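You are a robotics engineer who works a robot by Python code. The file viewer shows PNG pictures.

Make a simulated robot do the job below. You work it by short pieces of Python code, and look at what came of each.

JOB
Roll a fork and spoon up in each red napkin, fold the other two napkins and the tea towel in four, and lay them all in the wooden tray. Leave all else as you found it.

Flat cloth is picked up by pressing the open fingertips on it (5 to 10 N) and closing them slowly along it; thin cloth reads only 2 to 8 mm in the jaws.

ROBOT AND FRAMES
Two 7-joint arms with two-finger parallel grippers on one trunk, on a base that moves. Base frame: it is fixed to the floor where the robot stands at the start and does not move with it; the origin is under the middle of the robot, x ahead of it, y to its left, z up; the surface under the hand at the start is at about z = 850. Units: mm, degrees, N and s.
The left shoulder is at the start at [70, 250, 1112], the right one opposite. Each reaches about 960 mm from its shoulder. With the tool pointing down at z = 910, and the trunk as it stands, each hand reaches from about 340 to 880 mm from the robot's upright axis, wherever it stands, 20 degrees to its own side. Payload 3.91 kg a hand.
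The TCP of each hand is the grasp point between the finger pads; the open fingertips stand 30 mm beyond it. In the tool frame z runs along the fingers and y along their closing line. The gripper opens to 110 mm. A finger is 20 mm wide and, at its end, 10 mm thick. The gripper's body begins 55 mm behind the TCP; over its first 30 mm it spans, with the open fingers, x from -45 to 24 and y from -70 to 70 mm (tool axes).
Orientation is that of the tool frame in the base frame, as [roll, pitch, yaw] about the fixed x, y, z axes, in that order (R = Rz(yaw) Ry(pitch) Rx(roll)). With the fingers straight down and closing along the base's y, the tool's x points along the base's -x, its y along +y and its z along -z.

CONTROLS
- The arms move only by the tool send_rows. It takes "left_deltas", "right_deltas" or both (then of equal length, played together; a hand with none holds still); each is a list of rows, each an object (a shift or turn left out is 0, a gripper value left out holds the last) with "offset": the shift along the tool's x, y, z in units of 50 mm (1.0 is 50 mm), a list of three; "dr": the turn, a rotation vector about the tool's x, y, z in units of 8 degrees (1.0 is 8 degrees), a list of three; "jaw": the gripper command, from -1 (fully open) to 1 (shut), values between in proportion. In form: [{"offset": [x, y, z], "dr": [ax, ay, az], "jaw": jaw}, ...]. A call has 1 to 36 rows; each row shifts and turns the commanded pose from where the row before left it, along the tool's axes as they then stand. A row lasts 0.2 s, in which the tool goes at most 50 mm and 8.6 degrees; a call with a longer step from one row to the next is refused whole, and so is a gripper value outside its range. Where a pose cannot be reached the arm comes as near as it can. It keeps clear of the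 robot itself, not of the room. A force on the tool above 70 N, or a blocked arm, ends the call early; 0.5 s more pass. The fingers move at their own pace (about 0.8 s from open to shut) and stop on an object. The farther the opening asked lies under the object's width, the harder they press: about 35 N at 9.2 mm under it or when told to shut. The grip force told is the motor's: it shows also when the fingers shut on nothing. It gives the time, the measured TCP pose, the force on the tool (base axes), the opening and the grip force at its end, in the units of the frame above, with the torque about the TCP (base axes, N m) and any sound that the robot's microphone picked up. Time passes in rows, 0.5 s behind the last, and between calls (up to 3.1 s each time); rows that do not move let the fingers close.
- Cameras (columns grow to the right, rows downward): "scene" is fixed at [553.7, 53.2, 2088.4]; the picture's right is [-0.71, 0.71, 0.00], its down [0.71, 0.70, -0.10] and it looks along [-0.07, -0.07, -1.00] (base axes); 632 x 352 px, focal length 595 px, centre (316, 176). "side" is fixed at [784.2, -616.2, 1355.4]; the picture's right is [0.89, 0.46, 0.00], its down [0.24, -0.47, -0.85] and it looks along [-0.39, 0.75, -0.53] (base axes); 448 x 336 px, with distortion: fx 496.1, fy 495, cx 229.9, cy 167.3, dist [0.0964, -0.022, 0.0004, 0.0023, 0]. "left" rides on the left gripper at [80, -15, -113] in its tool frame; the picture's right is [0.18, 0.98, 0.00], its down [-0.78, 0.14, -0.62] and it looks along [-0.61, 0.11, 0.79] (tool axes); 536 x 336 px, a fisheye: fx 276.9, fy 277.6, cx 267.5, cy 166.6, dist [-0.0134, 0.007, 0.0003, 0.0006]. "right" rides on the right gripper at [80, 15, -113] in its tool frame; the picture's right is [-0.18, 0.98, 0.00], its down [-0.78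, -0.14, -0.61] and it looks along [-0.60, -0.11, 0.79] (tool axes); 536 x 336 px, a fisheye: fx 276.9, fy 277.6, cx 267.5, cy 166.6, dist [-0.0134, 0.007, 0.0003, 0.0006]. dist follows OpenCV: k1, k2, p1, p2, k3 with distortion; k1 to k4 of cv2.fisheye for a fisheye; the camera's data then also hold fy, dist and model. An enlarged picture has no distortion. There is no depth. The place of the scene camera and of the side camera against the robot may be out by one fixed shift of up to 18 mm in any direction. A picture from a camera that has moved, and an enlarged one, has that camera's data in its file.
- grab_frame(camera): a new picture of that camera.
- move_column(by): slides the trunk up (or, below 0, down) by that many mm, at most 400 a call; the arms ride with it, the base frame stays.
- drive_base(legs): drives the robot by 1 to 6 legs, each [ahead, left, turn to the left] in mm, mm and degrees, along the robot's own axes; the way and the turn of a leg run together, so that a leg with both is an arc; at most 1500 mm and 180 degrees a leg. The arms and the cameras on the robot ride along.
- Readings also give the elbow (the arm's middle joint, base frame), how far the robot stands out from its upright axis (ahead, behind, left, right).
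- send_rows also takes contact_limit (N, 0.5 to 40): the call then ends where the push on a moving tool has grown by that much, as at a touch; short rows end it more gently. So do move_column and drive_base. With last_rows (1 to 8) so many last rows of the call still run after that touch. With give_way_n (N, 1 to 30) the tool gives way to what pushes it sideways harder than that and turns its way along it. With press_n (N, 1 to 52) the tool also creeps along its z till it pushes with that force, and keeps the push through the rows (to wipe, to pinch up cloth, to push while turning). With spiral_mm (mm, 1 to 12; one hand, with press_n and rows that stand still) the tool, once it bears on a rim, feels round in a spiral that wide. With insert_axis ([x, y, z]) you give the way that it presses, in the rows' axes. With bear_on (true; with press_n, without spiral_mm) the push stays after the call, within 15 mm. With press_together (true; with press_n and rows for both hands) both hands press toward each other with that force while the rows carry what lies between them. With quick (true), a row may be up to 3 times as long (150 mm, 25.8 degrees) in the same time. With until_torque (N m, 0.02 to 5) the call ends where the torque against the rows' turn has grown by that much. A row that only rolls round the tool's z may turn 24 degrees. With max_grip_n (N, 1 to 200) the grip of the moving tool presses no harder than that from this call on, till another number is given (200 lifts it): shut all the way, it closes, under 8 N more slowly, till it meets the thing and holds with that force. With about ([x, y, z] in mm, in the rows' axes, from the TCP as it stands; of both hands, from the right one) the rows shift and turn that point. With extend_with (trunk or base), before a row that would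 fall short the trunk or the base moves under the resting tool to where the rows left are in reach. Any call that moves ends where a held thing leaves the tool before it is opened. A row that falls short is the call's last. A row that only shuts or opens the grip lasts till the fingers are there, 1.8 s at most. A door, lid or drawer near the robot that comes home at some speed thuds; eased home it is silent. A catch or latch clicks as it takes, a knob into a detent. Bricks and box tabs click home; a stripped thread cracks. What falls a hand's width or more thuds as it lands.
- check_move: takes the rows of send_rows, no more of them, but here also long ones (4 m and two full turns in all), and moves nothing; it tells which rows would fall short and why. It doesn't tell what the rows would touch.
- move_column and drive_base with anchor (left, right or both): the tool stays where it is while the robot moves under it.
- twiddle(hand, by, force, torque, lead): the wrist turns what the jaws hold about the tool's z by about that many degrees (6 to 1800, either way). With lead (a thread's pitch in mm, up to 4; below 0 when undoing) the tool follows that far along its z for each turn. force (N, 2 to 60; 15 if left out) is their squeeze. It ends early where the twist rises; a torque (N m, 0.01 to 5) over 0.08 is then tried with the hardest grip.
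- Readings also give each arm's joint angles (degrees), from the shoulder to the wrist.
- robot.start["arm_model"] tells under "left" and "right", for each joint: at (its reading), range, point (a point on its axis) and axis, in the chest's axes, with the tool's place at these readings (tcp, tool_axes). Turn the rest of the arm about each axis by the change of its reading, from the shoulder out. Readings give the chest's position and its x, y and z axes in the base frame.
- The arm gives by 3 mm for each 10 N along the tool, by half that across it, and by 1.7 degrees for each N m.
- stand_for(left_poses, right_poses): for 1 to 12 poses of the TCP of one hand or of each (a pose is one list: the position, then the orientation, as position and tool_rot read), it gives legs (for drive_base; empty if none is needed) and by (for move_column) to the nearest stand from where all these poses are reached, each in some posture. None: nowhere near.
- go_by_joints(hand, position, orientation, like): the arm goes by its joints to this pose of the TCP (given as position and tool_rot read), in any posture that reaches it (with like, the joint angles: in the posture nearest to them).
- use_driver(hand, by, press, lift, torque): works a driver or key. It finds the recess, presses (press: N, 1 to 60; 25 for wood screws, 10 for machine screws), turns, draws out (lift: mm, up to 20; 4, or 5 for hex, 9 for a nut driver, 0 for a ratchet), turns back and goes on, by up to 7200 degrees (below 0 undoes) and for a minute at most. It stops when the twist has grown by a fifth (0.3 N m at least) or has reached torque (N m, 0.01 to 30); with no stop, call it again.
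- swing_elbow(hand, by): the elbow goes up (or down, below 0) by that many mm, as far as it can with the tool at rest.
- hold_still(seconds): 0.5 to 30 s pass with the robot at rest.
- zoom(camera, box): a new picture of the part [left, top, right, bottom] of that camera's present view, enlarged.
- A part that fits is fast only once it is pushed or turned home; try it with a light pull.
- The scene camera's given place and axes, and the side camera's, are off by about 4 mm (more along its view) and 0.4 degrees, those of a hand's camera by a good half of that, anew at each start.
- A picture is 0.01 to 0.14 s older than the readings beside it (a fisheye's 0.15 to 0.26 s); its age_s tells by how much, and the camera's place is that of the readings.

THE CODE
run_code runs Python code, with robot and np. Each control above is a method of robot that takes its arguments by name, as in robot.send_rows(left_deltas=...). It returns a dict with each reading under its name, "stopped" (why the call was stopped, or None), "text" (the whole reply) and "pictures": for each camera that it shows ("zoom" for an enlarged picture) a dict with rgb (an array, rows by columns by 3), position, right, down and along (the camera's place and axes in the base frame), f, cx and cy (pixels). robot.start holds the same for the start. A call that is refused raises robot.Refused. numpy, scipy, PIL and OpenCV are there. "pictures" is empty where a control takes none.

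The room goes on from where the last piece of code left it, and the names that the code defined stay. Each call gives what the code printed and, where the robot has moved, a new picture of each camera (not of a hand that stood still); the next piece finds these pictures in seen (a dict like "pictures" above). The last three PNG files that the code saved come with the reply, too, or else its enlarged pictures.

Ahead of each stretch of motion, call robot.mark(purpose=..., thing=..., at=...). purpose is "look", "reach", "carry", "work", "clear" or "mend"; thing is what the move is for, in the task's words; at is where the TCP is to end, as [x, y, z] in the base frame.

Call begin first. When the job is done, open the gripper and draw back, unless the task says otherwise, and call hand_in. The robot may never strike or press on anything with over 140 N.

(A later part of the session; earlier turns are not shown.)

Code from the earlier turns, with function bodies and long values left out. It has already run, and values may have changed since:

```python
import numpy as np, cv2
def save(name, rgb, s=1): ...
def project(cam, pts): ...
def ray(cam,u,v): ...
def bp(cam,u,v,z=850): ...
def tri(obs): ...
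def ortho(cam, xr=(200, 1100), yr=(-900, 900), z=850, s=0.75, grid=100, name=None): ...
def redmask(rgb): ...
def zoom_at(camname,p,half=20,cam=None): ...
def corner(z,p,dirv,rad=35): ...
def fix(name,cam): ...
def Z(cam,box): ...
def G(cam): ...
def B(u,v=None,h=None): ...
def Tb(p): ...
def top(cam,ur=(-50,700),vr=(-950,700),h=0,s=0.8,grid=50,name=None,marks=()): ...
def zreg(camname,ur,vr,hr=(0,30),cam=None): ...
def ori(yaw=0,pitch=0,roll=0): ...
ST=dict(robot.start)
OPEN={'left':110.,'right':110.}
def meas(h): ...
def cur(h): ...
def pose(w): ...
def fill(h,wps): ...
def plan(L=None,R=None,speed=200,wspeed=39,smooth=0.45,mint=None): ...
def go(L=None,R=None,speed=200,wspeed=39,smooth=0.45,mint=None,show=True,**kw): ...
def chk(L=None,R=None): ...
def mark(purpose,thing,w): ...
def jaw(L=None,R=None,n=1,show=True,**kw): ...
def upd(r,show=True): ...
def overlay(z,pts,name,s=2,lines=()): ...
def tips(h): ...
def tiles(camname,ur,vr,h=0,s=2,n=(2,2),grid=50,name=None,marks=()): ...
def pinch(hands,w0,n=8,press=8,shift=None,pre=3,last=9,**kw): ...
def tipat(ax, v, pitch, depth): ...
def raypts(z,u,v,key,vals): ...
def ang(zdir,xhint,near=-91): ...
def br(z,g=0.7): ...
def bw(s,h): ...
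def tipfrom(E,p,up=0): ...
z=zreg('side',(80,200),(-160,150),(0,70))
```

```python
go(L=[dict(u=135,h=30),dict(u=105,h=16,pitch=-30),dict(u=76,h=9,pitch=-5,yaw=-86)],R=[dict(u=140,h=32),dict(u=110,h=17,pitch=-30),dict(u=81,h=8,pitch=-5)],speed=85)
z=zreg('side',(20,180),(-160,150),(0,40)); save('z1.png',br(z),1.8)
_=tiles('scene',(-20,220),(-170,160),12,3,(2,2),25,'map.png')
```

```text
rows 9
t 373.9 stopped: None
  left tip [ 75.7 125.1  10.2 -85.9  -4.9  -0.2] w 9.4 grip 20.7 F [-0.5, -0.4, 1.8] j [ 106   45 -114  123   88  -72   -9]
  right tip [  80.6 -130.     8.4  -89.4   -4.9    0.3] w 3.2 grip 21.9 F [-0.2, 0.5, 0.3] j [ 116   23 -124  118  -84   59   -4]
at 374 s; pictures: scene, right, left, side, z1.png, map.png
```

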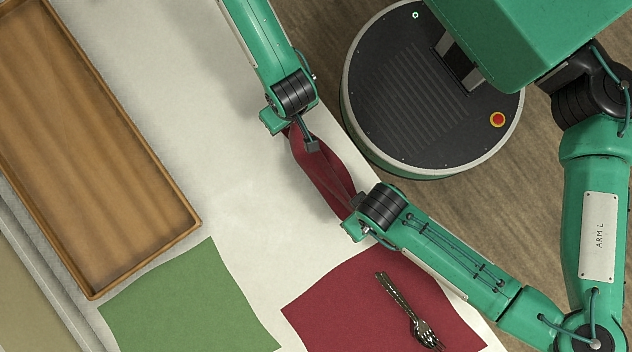

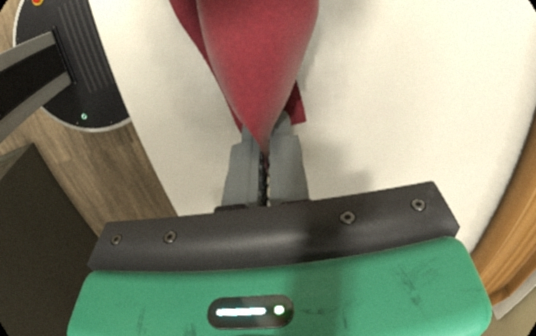

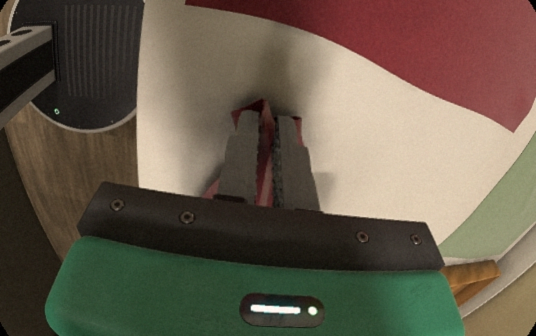

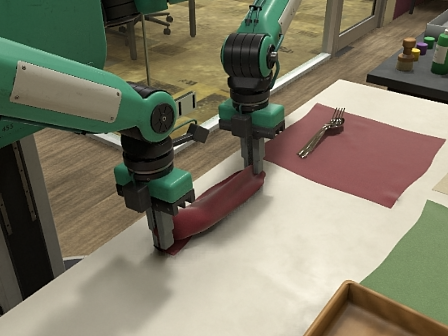

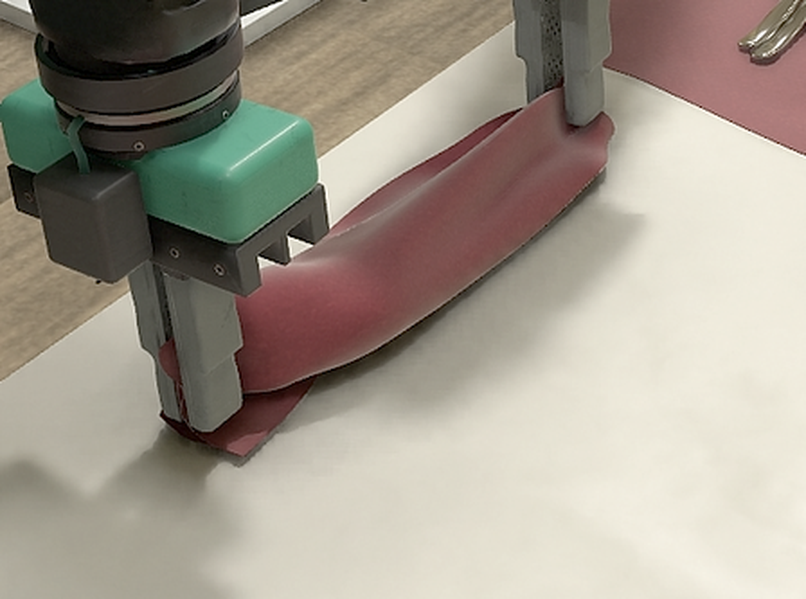

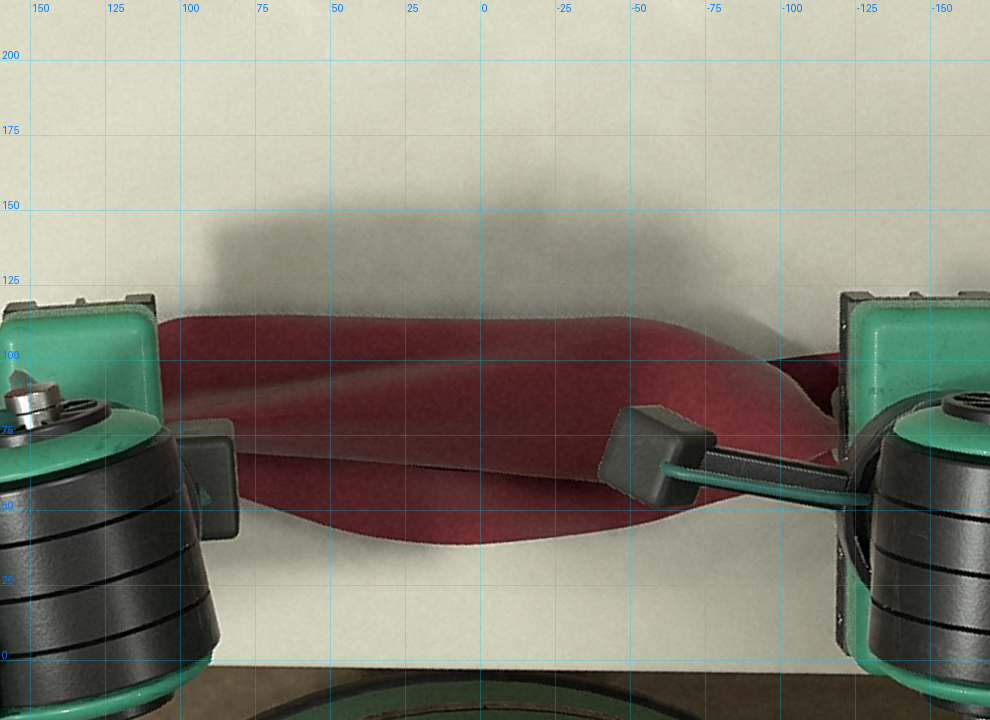

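```python
OPEN['left']=9; OPEN['right']=3
mark('clear','right red napkin',(95,-150,90,-89,0,0))
go(L=[dict(w=42,du=4),dict(h=55,w=50,pitch=0),dict(h=100,v=170,u=100)],R=[dict(w=50,du=4),dict(h=60,w=56,pitch=0),dict(h=100,v=-200,u=100)],speed=130,mint=[0.8,0.3,0.3],smooth=0.3)
z=zreg('side',(20,150),(-160,150),(0,40)); save('z1.png',br(z),1.8)
_=tiles('scene',(-20,200),(-170,160),12,3,(2,2),25,'map.png')
```

```text
rows 11
t 376.9 stopped: None
  left tip [100.7 170.2  99.2 -85.9  -0.2  -0.3] w 49.7 grip 0.0 F [-0.2, 0.0, 0.0] j [ 114   50 -110  116  103  -82  -23]
  right tip [  99.9 -200.    99.5  -89.3   -0.2    0. ] w 56.4 grip 0.0 F [-0.7, 0.3, 0.1] j [ 123   35 -121  115  -69   70  -22]
at 377 s; pictures: scene, right, left, side, z1.png, map.png
```

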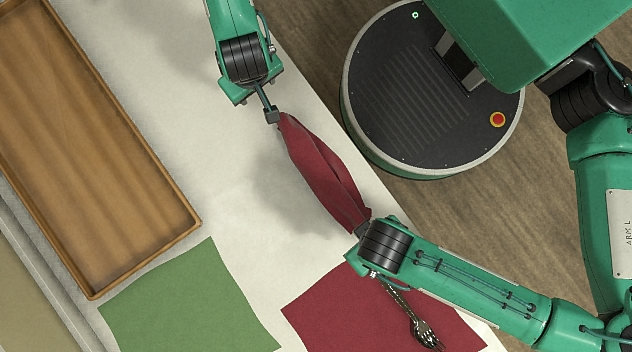

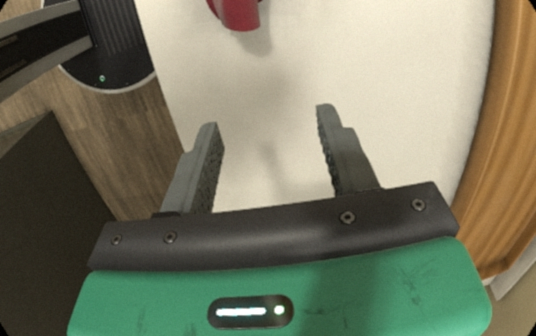

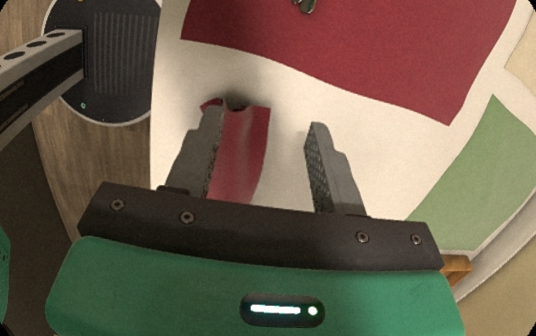

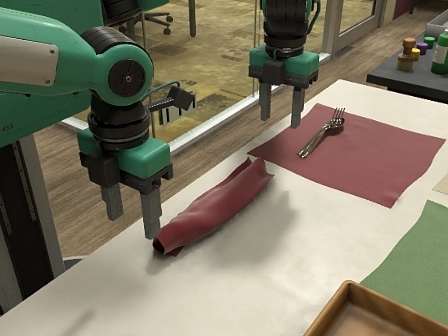

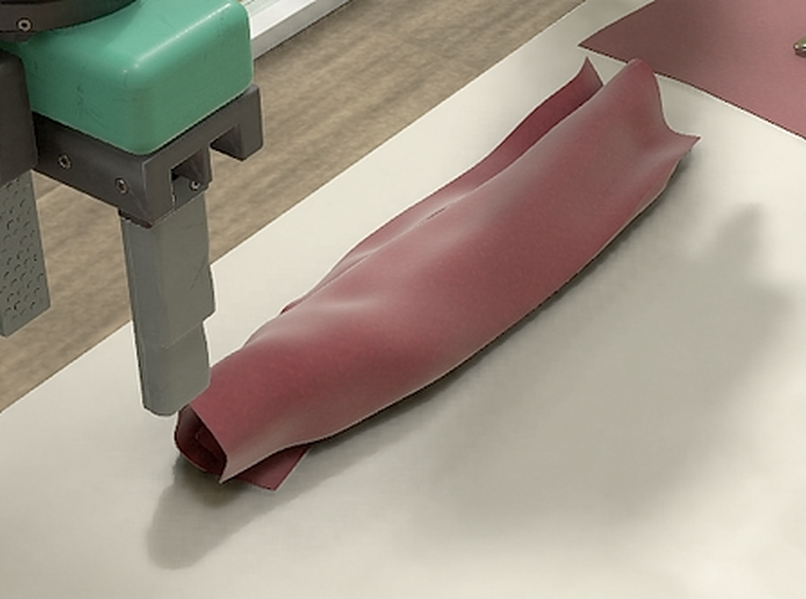

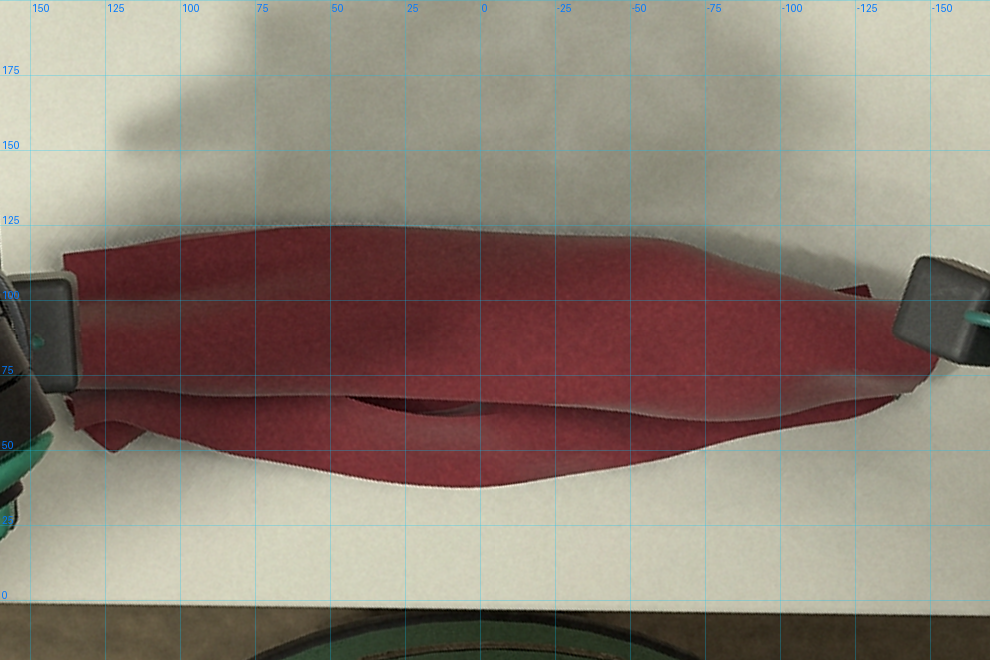

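```python
z=Z('left',(170,70,320,215)); save('z.png',br(z,0.6),1.5)
z=zreg('side',(30,130),(20,150),(0,40)); save('z1.png',br(z),1.8)
z=zreg('side',(40,130),(-165,-70),(0,40)); save('z2.png',br(z),1.8)
```

```text
at 377 s; pictures: z.png, z1.png, z2.png
```

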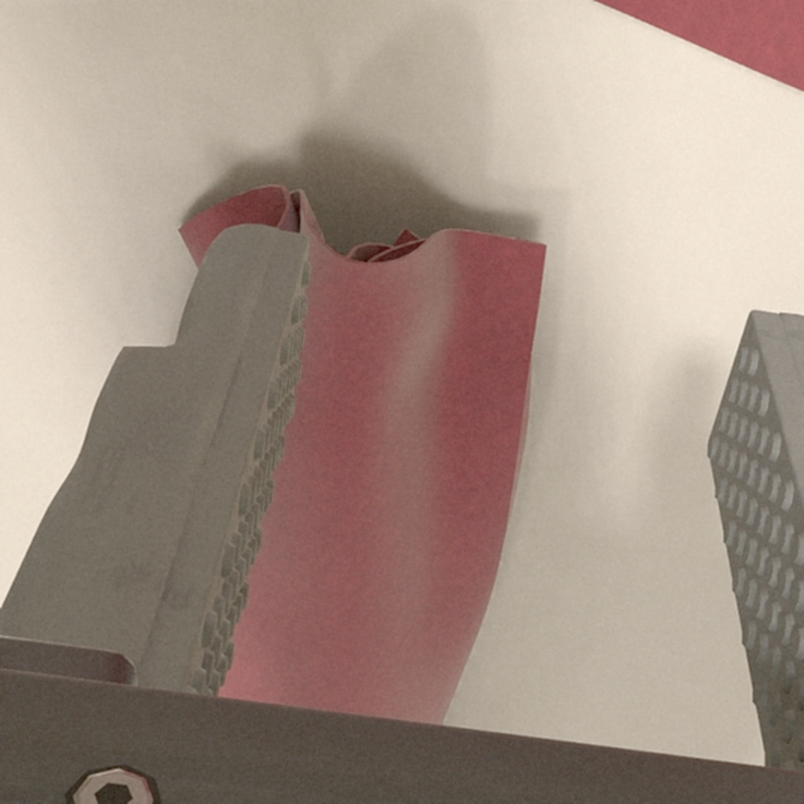

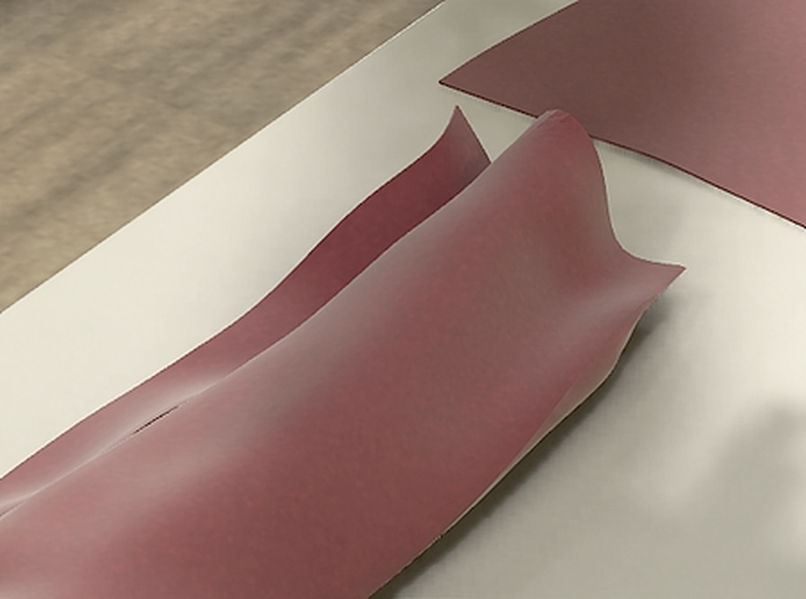

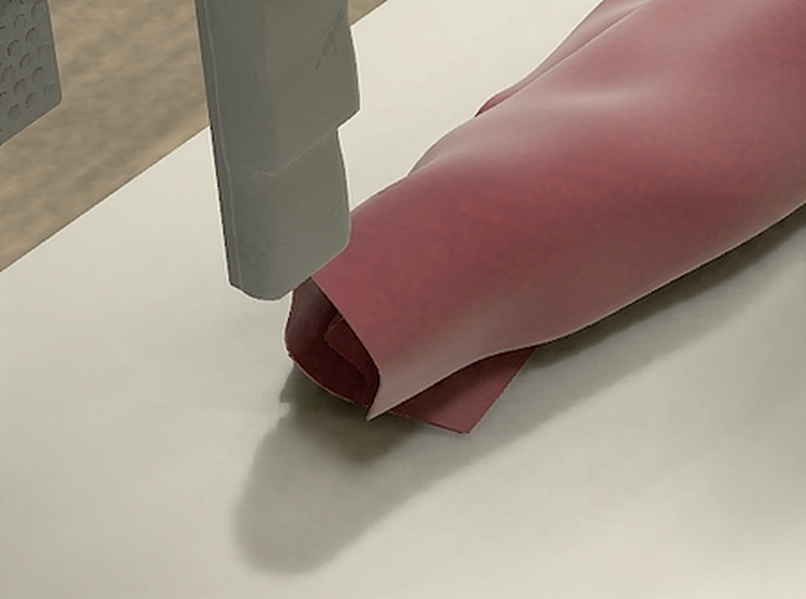

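```python
zs=zreg('side',(30,130),(20,150),(0,40)); zl=Z('left',(170,70,320,215))
zc=zreg('scene',(30,130),(60,160),(0,30)); save('z.png',br(zc),2)
for nm,(x,y) in dict(corner=(457,106),ridge=(555,110),lip=(685,268),edge1=(345,218),edge2=(240,315)).items():
    print(nm, raypts(zs,x/1.8,y/1.8,'h',[15,25,35]).round(0).tolist())
for nm,(x,y) in dict(a=(180,230),b=(285,186),c=(300,190),ridge=(370,262),lip=(546,244)).items():
    print(nm, raypts(zl,x/1.5,y/1.5,'h',[0,15,30]).round(0).tolist())
print(Tb(tri([(zs,685/1.8,268/1.8),(zl,546/1.5,244/1.5)])[0]),Tb(tri([(zs,555/1.8,110/1.8),(zl,370/1.5,262/1.5)])[0]),tri([(zs,457/1.8,106/1.8),(zl,180/1.5,230/1.5)]))
```

```text
corner [[44.0, 157.0, 15.0], [53.0, 143.0, 25.0], [63.0, 129.0, 35.0]]
ridge [[63.0, 168.0, 15.0], [72.0, 154.0, 25.0], [81.0, 140.0, 35.0]]
lip [[120.0, 130.0, 15.0], [128.0, 116.0, 25.0], [136.0, 102.0, 35.0]]
edge1 [[51.0, 104.0, 15.0], [60.0, 91.0, 25.0], [69.0, 78.0, 35.0]]
edge2 [[55.0, 61.0, 15.0], [64.0, 49.0, 25.0], [73.0, 36.0, 35.0]]
a [[45.0, 121.0, 0.0], [47.0, 129.0, 15.0], [50.0, 137.0, 30.0]]
b [[63.0, 134.0, 0.0], [64.0, 142.0, 15.0], [66.0, 149.0, 30.0]]
c [[66.0, 134.0, -0.0], [67.0, 141.0, 15.0], [68.0, 149.0, 30.0]]
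ridge [[82.0, 123.0, 0.0], [82.0, 131.0, 15.0], [81.0, 139.0, 30.0]]
lip [[114.0, 135.0, 0.0], [112.0, 142.0, 15.0], [110.0, 149.0, 30.0]]
[113.6 139.2   7.6] [ 80.8 140.6  34.4] (array([445.1, 128.7, 878.9]), [3.5850375695300993, 3.5850375695301073])
at 377 s; pictures: z.png
```

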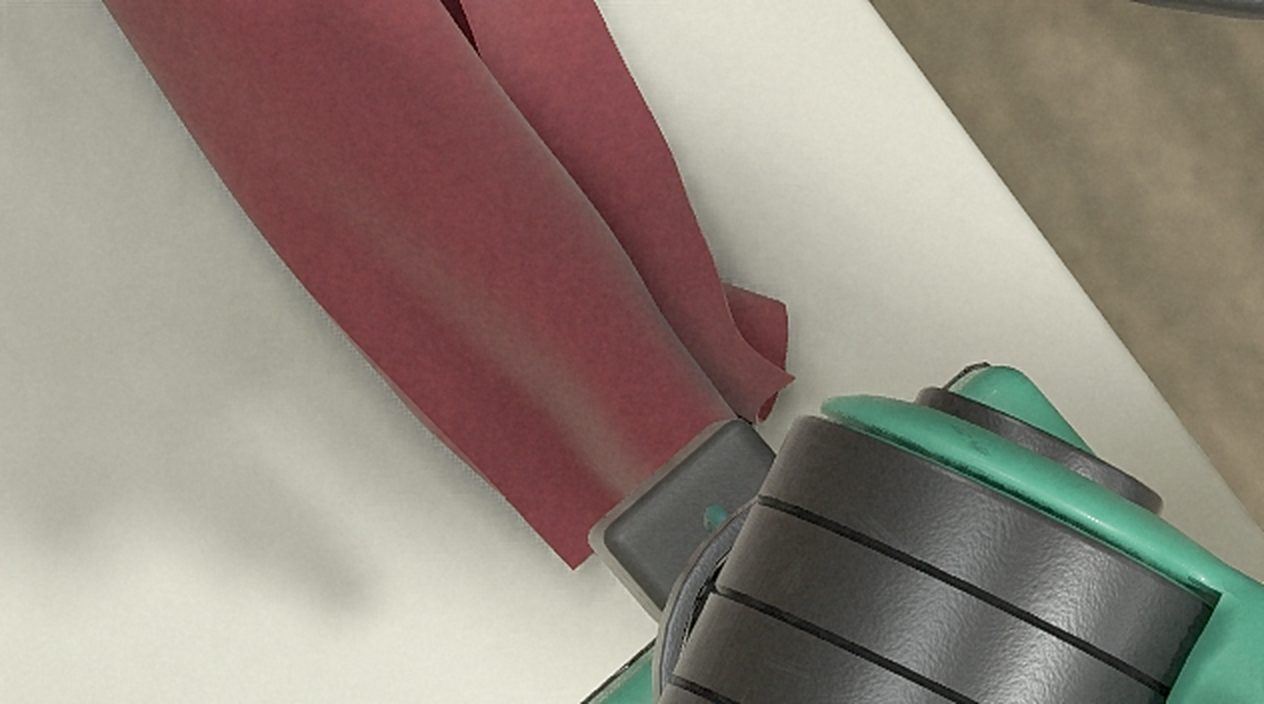

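```python
mark('mend','right red napkin',(53,120,10,-90,0,0))
go(L=[dict(u=53,v=121,h=50,yaw=-92,w=20),dict(h=26)],speed=[130,70],show=False)
z=Z('left',(190,60,350,215)); overlay(dict(z,rgb=br(z,0.6)),tips('left'),'z.png',1.5)
z=zreg('side',(20,130),(20,150),(0,40)); save('z1.png',br(z),1.5)
```

```text
at 379 s; pictures: scene, left, side, z.png, z1.png
```

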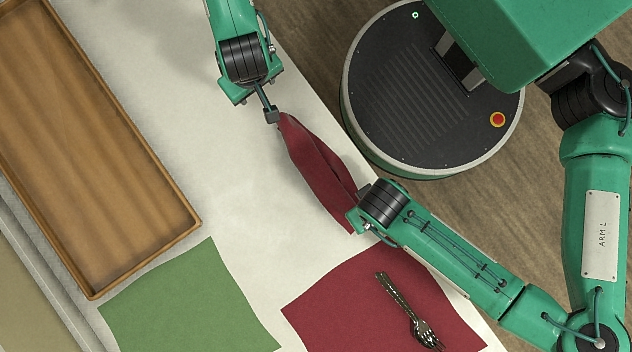

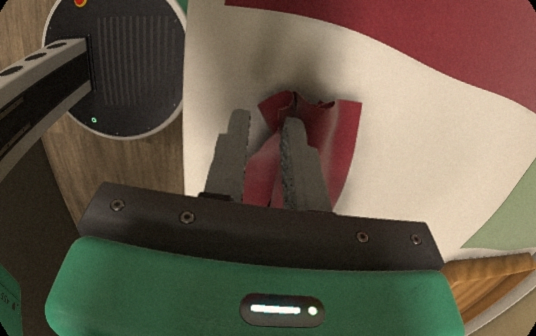

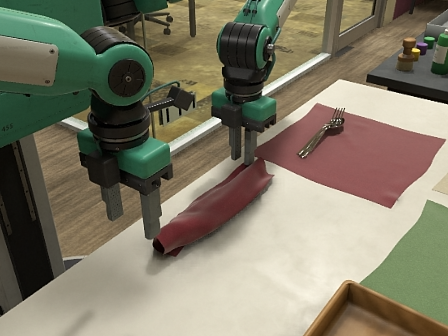

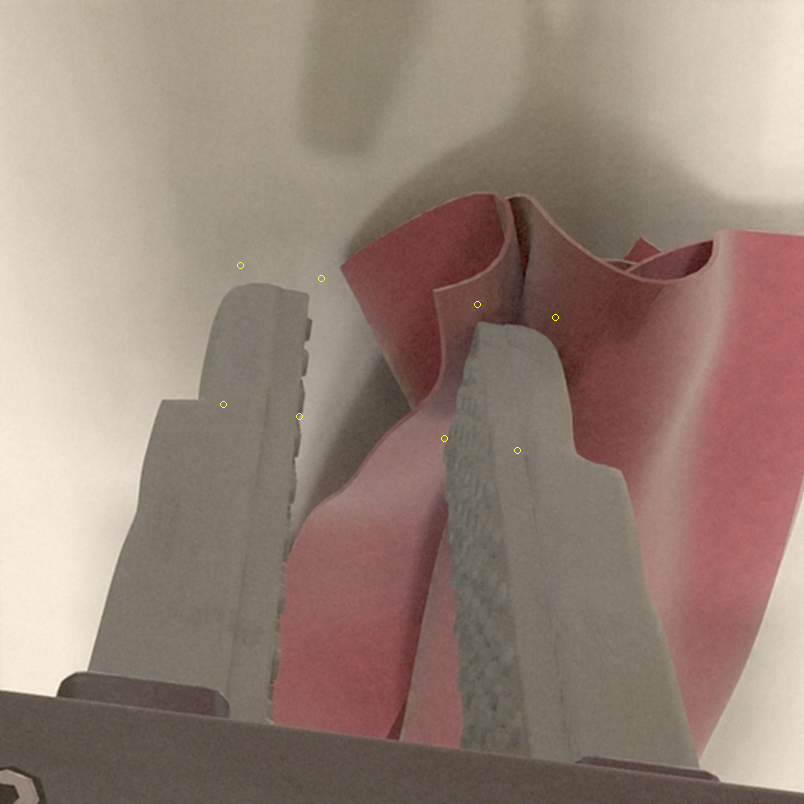

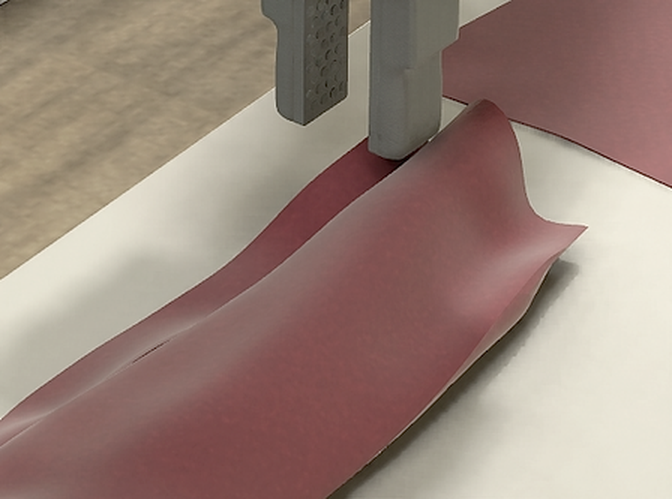

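```python
go(L=[dict(u=53.5,h=10)],speed=50,smooth=0.2,show=False)
jaw(L=0,n=2,max_grip_n=25)
if ST['left_gripper_width']>0.4:
    go(L=[dict(u=35,h=22,v=124),dict(u=4,h=14,v=126,pitch=-15)],speed=70)
z=zreg('side',(-20,150),(-160,150),(0,40)); save('z1.png',br(z),1.8)
_=tiles('scene',(-40,180),(-170,160),12,3,(2,2),25,'map.png')
```

```text
t 381.8 stopped: None
  left tip [ 53.5 120.7  10.  -91.7   0.   -0.3] w 1.7 grip 21.0 F [0.0, 0.2, 0.2] j [ 105   45 -113  124   92  -74  -15]
  right tip [ 100.1 -200.7   99.6  -89.4   -0.2    0. ] w 56.4 grip 0.0 F [-0.4, 0.3, 0.1] j [ 123   35 -121  115  -69   70  -22]
rows 7
t 383.7 stopped: None
  left tip [  4.  125.7  13.8 -91.9 -15.4  -0.3] w 1.7 grip 20.5 F [-0.1, 0.1, 1.0] j [ 107   48 -116  142   71  -74    4]
  right tip [ 100.1 -200.7   99.6  -89.4   -0.2    0. ] w 56.4 grip 0.0 F [-0.8, 0.3, 0.3] j [ 123   35 -121  115  -69   70  -22]
at 384 s; pictures: scene, left, side, z1.png, map.png
```

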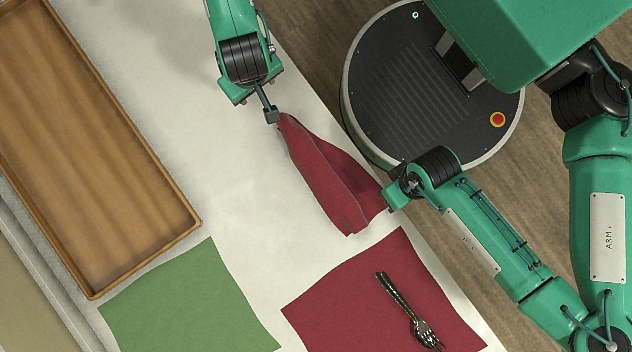

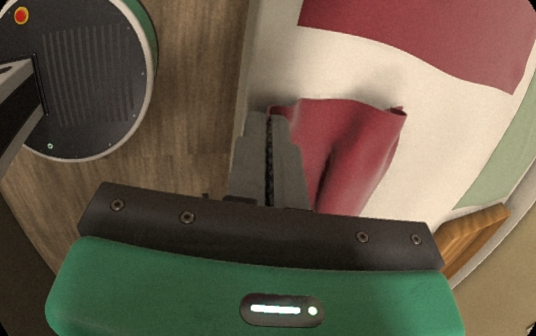

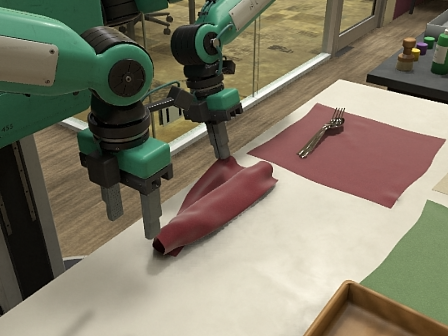

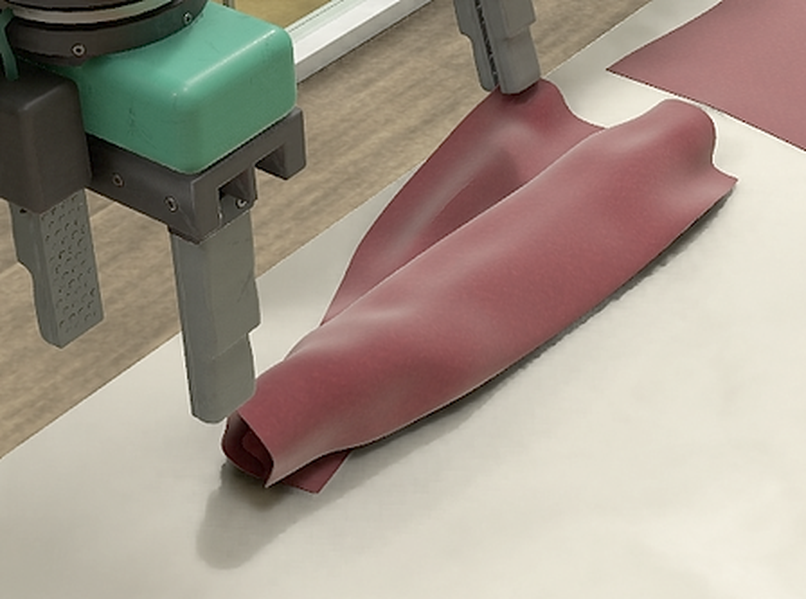

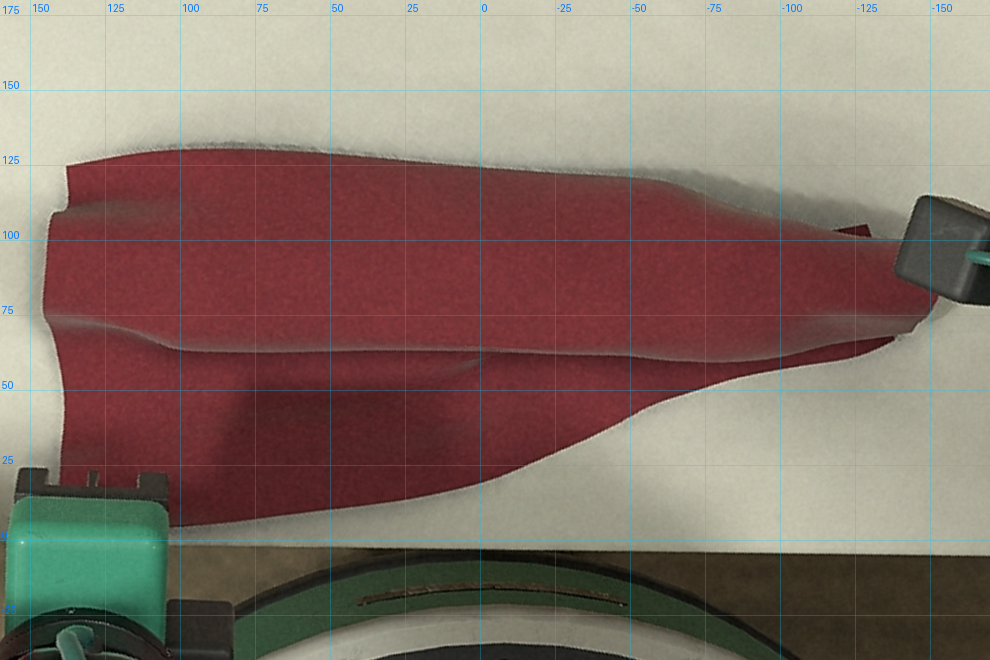

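```python
mark('mend','right red napkin',(99,124,2,-88,0,0))
go(L=[dict(w=18),dict(h=45,u=2,w=30),dict(u=70,h=62,pitch=-5,w=66,v=124),dict(u=99,h=42,pitch=0,yaw=-89,w=76)],R=[None,dict(v=-180,h=90),dict(u=86,v=-135,h=62,w=58),dict(u=84,v=-129,h=42,yaw=-93)],speed=130,mint=[0.4,0.25,0.3,0.3],smooth=0.3)
a=top(G('left'),(10,160),(60,200),8,4,25,marks=tips('left')); b=top(G('right'),(10,160),(-180,-40),10,4,25,marks=tips('right')); save('t.png',np.hstack([a,b]))
z=zreg('side',(-20,150),(-160,150),(0,40)); save('z1.png',br(z),1.5)
```

```text
rows 10
t 386.5 stopped: None
  left tip [ 98.3 124.7  41.6 -88.9   0.4  -0.3] w 76.7 grip 0.2 F [-0.2, 0.2, 0.0] j [ 108   43 -111  116   98  -76  -20]
  right tip [  83.3 -128.6   42.5  -92.9   -0.2   -0. ] w 56.4 grip 0.0 F [-0.8, 0.1, 0.1] j [ 118   24 -122  114  -73   63   -8]
at 387 s; pictures: scene, right, left, side, t.png, z1.png
```

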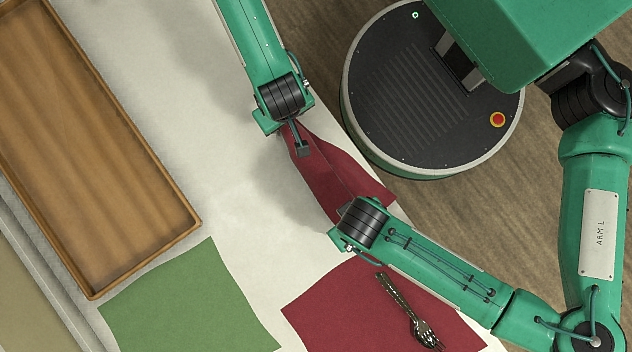

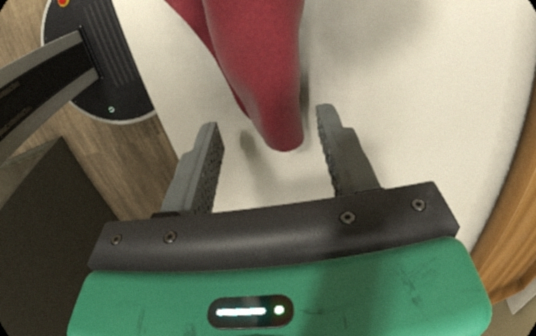

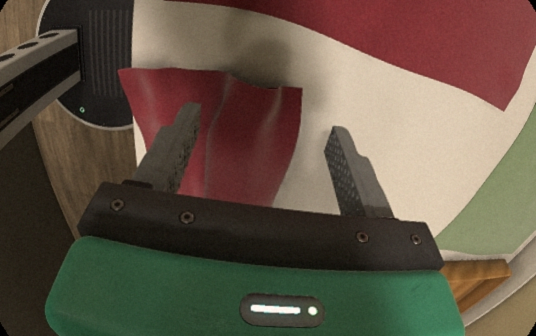

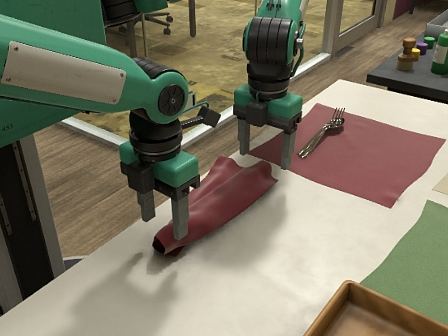

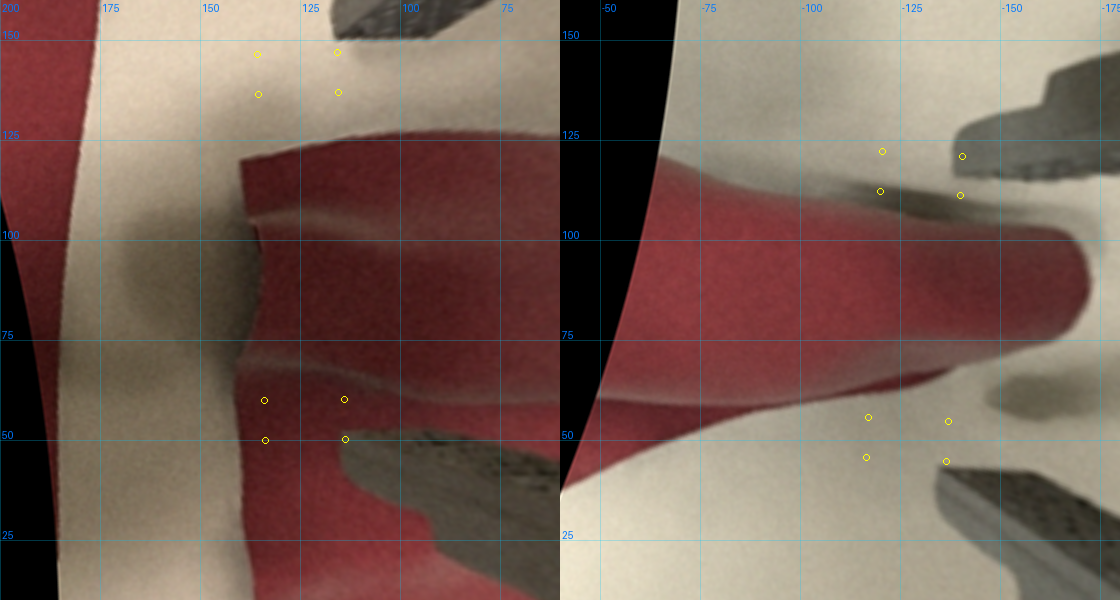

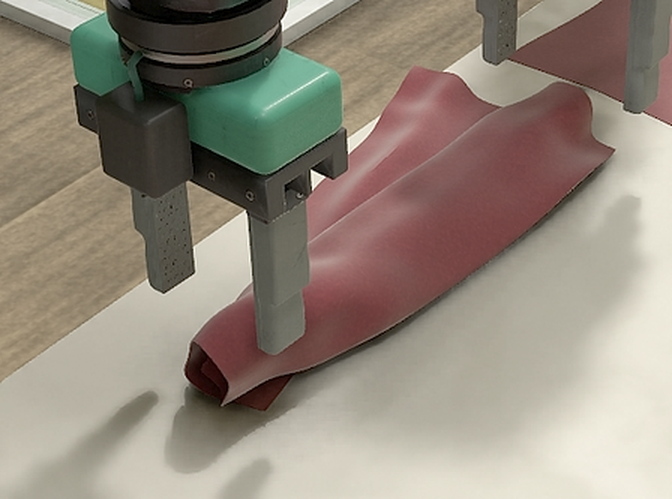

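```python
go(L=[dict(u=97,v=122,h=1,w=74)],R=[dict(u=84,v=-130,h=0.5,w=56)],speed=70,smooth=0.25,show=False)
pinch(['left','right'],{'left':74,'right':56},n=6,press=5,pre=2,last=14,shift={'left':(2,0),'right':(2,0)},max_grip_n=25)
z=zreg('side',(20,180),(-160,150),(0,40)); save('z1.png',br(z),1.5)
z=Z('left',(190,70,350,220)); save('z.png',br(z,0.6),1.2)
```

```text
t 392.8 stopped: None
  left tip [ 99.1 121.8  -0.6 -88.8   0.2  -0.3] w 3.6 grip 21.6 F [0.4, -0.6, 4.7] j [ 104   42 -113  116   93  -73  -18]
  right tip [  85.8 -129.9   -2.1  -93.    -0.1   -0. ] w 8.5 grip 21.0 F [-2.5, 1.4, 5.2] j [ 113   23 -124  113  -78   60   -6]
at 393 s; pictures: scene, right, left, side, z1.png, z.png
```

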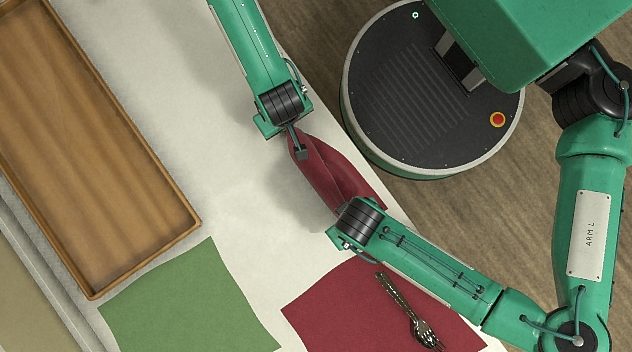

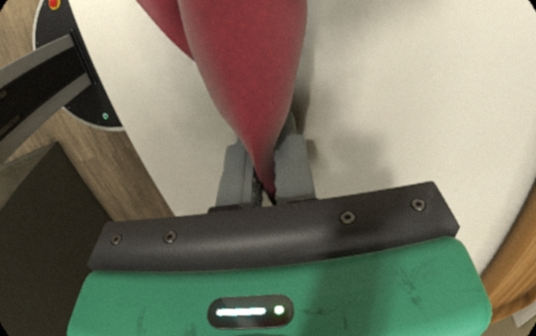

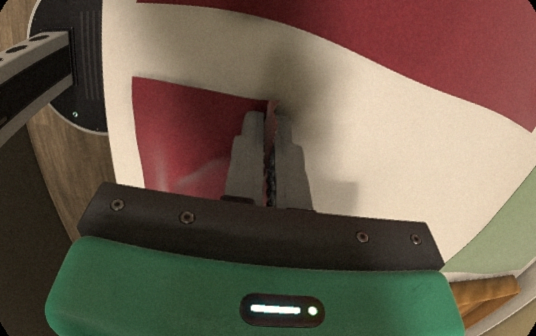

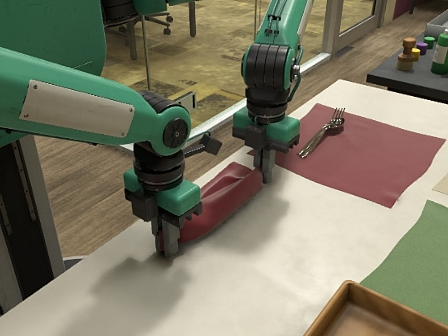

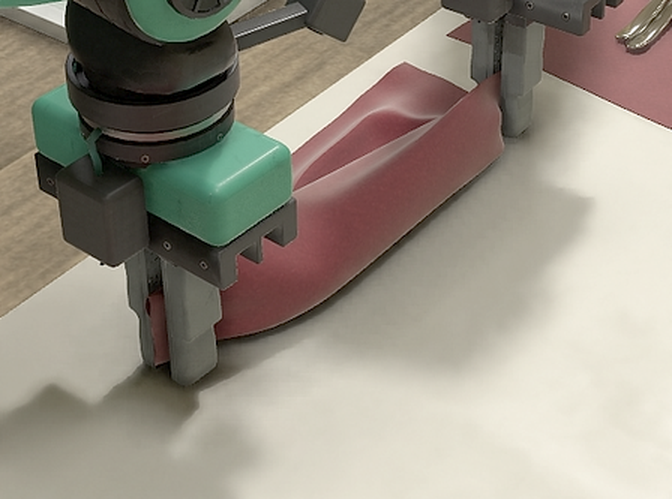

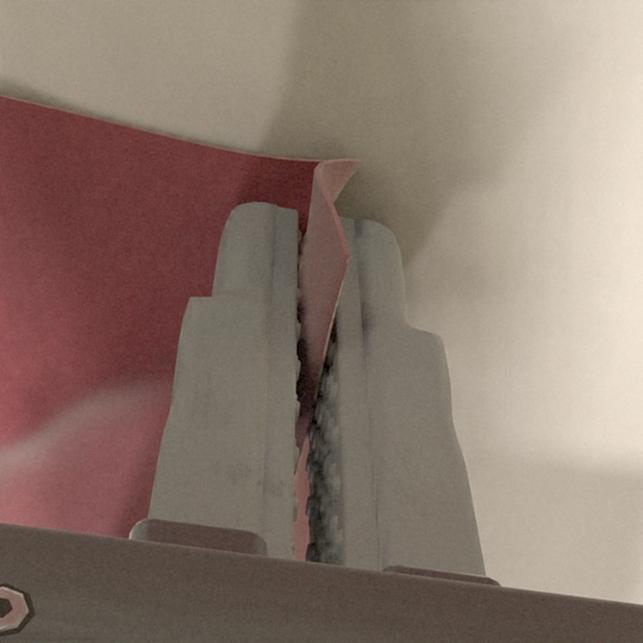

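```python
mark('work','right red napkin',(190,-131,72,-90,-20,0))
go(L=[dict(u=112,h=35,v=123,pitch=-5),dict(u=190,h=76,v=124,pitch=-20,yaw=-89)],R=[dict(u=102,h=33,v=-131,pitch=-5),dict(u=186,h=72,v=-132,pitch=-20,yaw=-91)],speed=110)
z=zreg('side',(110,230),(-160,150),(0,100)); save('z1.png',br(z),1.8)
```

```text
rows 8
t 394.8 stopped: None
  left tip [190.  124.4  73.9 -89.2 -19.9  -0.4] w 3.6 grip 21.4 F [-0.6, -1.2, 0.4] j [ 109   42 -111  113   81  -70  -17]
  right tip [ 186.9 -131.8   70.9  -90.9  -20.    -0. ] w 8.8 grip 21.3 F [0.1, 1.2, -0.6] j [ 120   23 -124  109  -91   59   -5]
at 395 s; pictures: scene, right, left, side, z1.png
```

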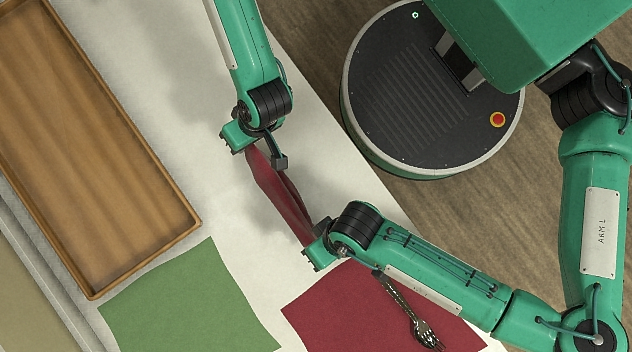

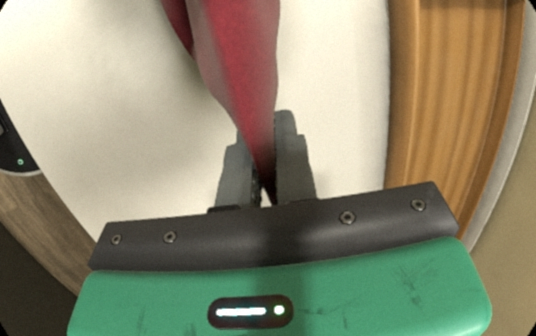

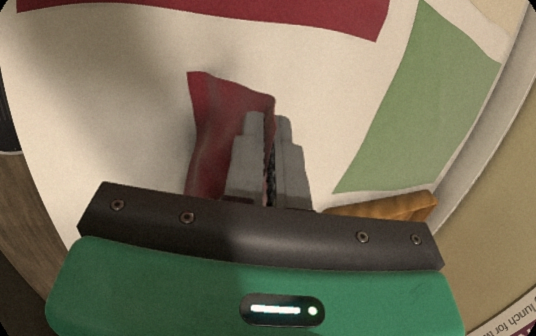

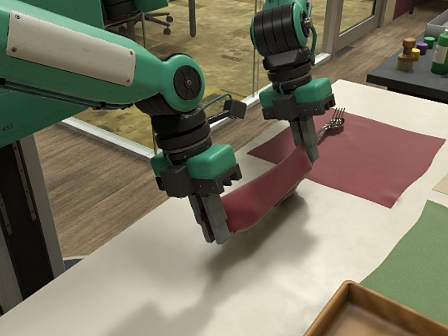

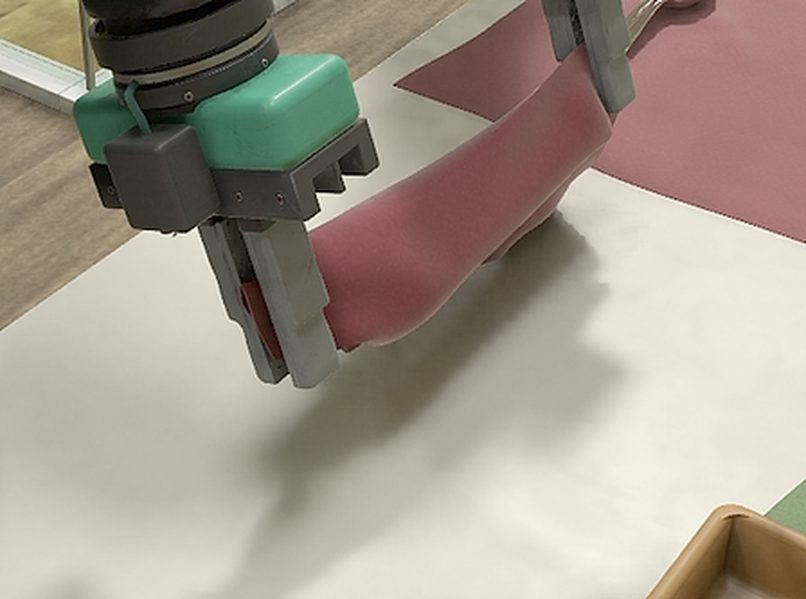

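```python
pth=[(172,82,-32),(140,58,-28),(104,32,-10),(88,20,10),(88,10,20)]
go(L=[dict(u=u+2,h=h+2,pitch=p) for u,h,p in pth],R=[dict(u=u,h=h-2 if h>15 else h,pitch=p) for u,h,p in pth],speed=90)
z=zreg('side',(20,180),(-160,150),(0,40)); save('z1.png',br(z),1.8)
_=tiles('scene',(-20,220),(-170,160),12,3,(2,2),25,'map.png')
```

```text
rows 13
t 398.0 stopped: None
  left tip [ 89.8 123.8  12.1 -89.2  19.9  -0.6] w 3.6 grip 21.4 F [-0.8, -0.7, -1.2] j [ 101   39 -111  104  113  -84  -30]
  right tip [  87.8 -131.7    9.9  -90.5   19.9    0.3] w 8.6 grip 20.4 F [-1.3, 0.7, 1.0] j [ 107   23 -119  100  -57   74  -26]
at 398 s; pictures: scene, right, left, side, z1.png, map.png
```

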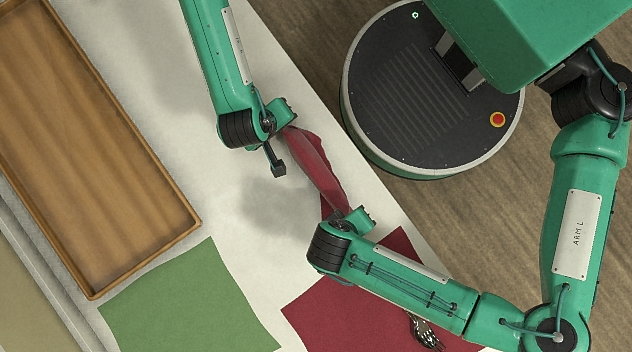

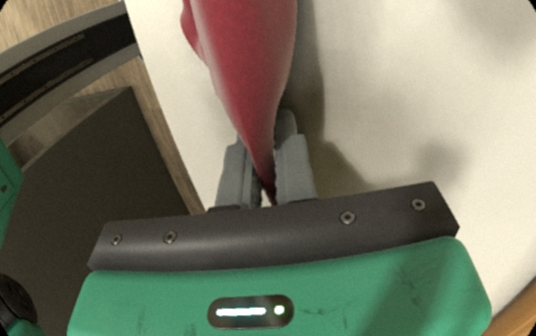

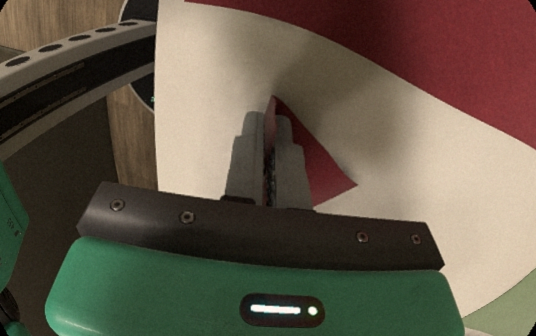

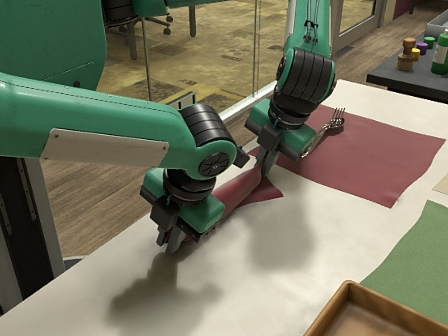

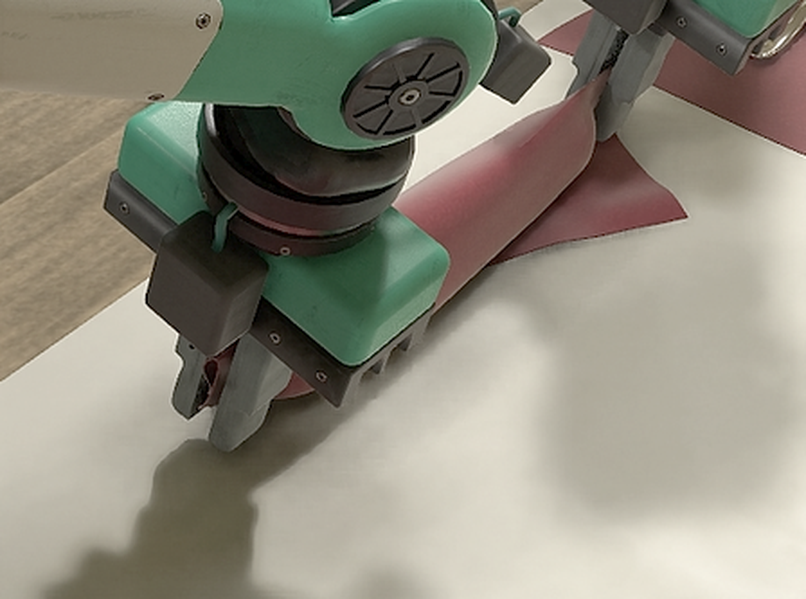

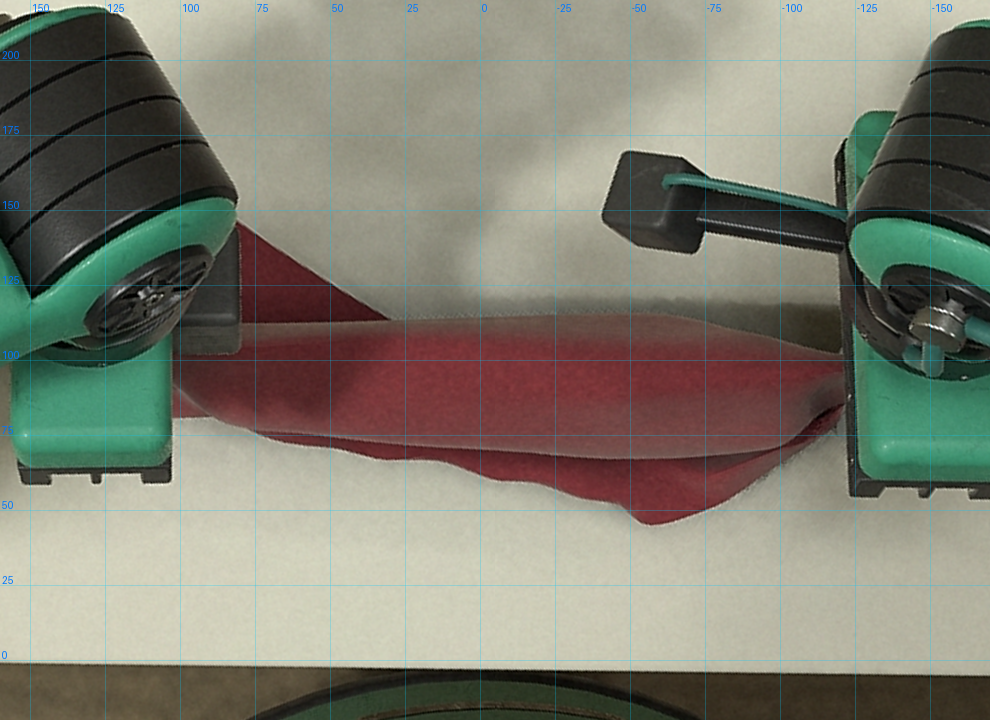

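```python
go(L=[dict(u=99,h=15,pitch=42)],R=[dict(u=85,h=7,pitch=5)],speed=60,smooth=0.25,show=False)
OPEN['left']=4; OPEN['right']=8
mark('clear','right red napkin',(100,-160,90,-89,0,0))
go(L=[dict(w=22,h=21,du=5),dict(u=140,h=60,w=30),dict(h=105,v=190,u=140,pitch=15,w=40)],R=[dict(w=40),dict(h=60,w=46,pitch=0),dict(h=105,v=-200,u=100)],speed=130,mint=[0.7,0.3,0.3],smooth=0.3)
z=zreg('side',(20,170),(-160,150),(0,40)); save('z1.png',br(z),1.8)
_=tiles('scene',(-20,200),(-170,160),12,3,(2,2),25,'map.png')
```

```text
rows 11
t 402.3 stopped: None
  left tip [139.2 189.5 105.3 -89.1  15.   -0.2] w 39.0 grip 0.0 F [-0.6, -0.4, -0.8] j [ 110   44 -109   98  115  -93  -39]
  right tip [ 100.9 -199.9  104.9  -90.8    0.     0. ] w 44.6 grip 0.1 F [-0.7, 0.3, 0.1] j [ 124   35 -122  114  -68   70  -21]
at 402 s; pictures: scene, right, left, side, z1.png, map.png
```

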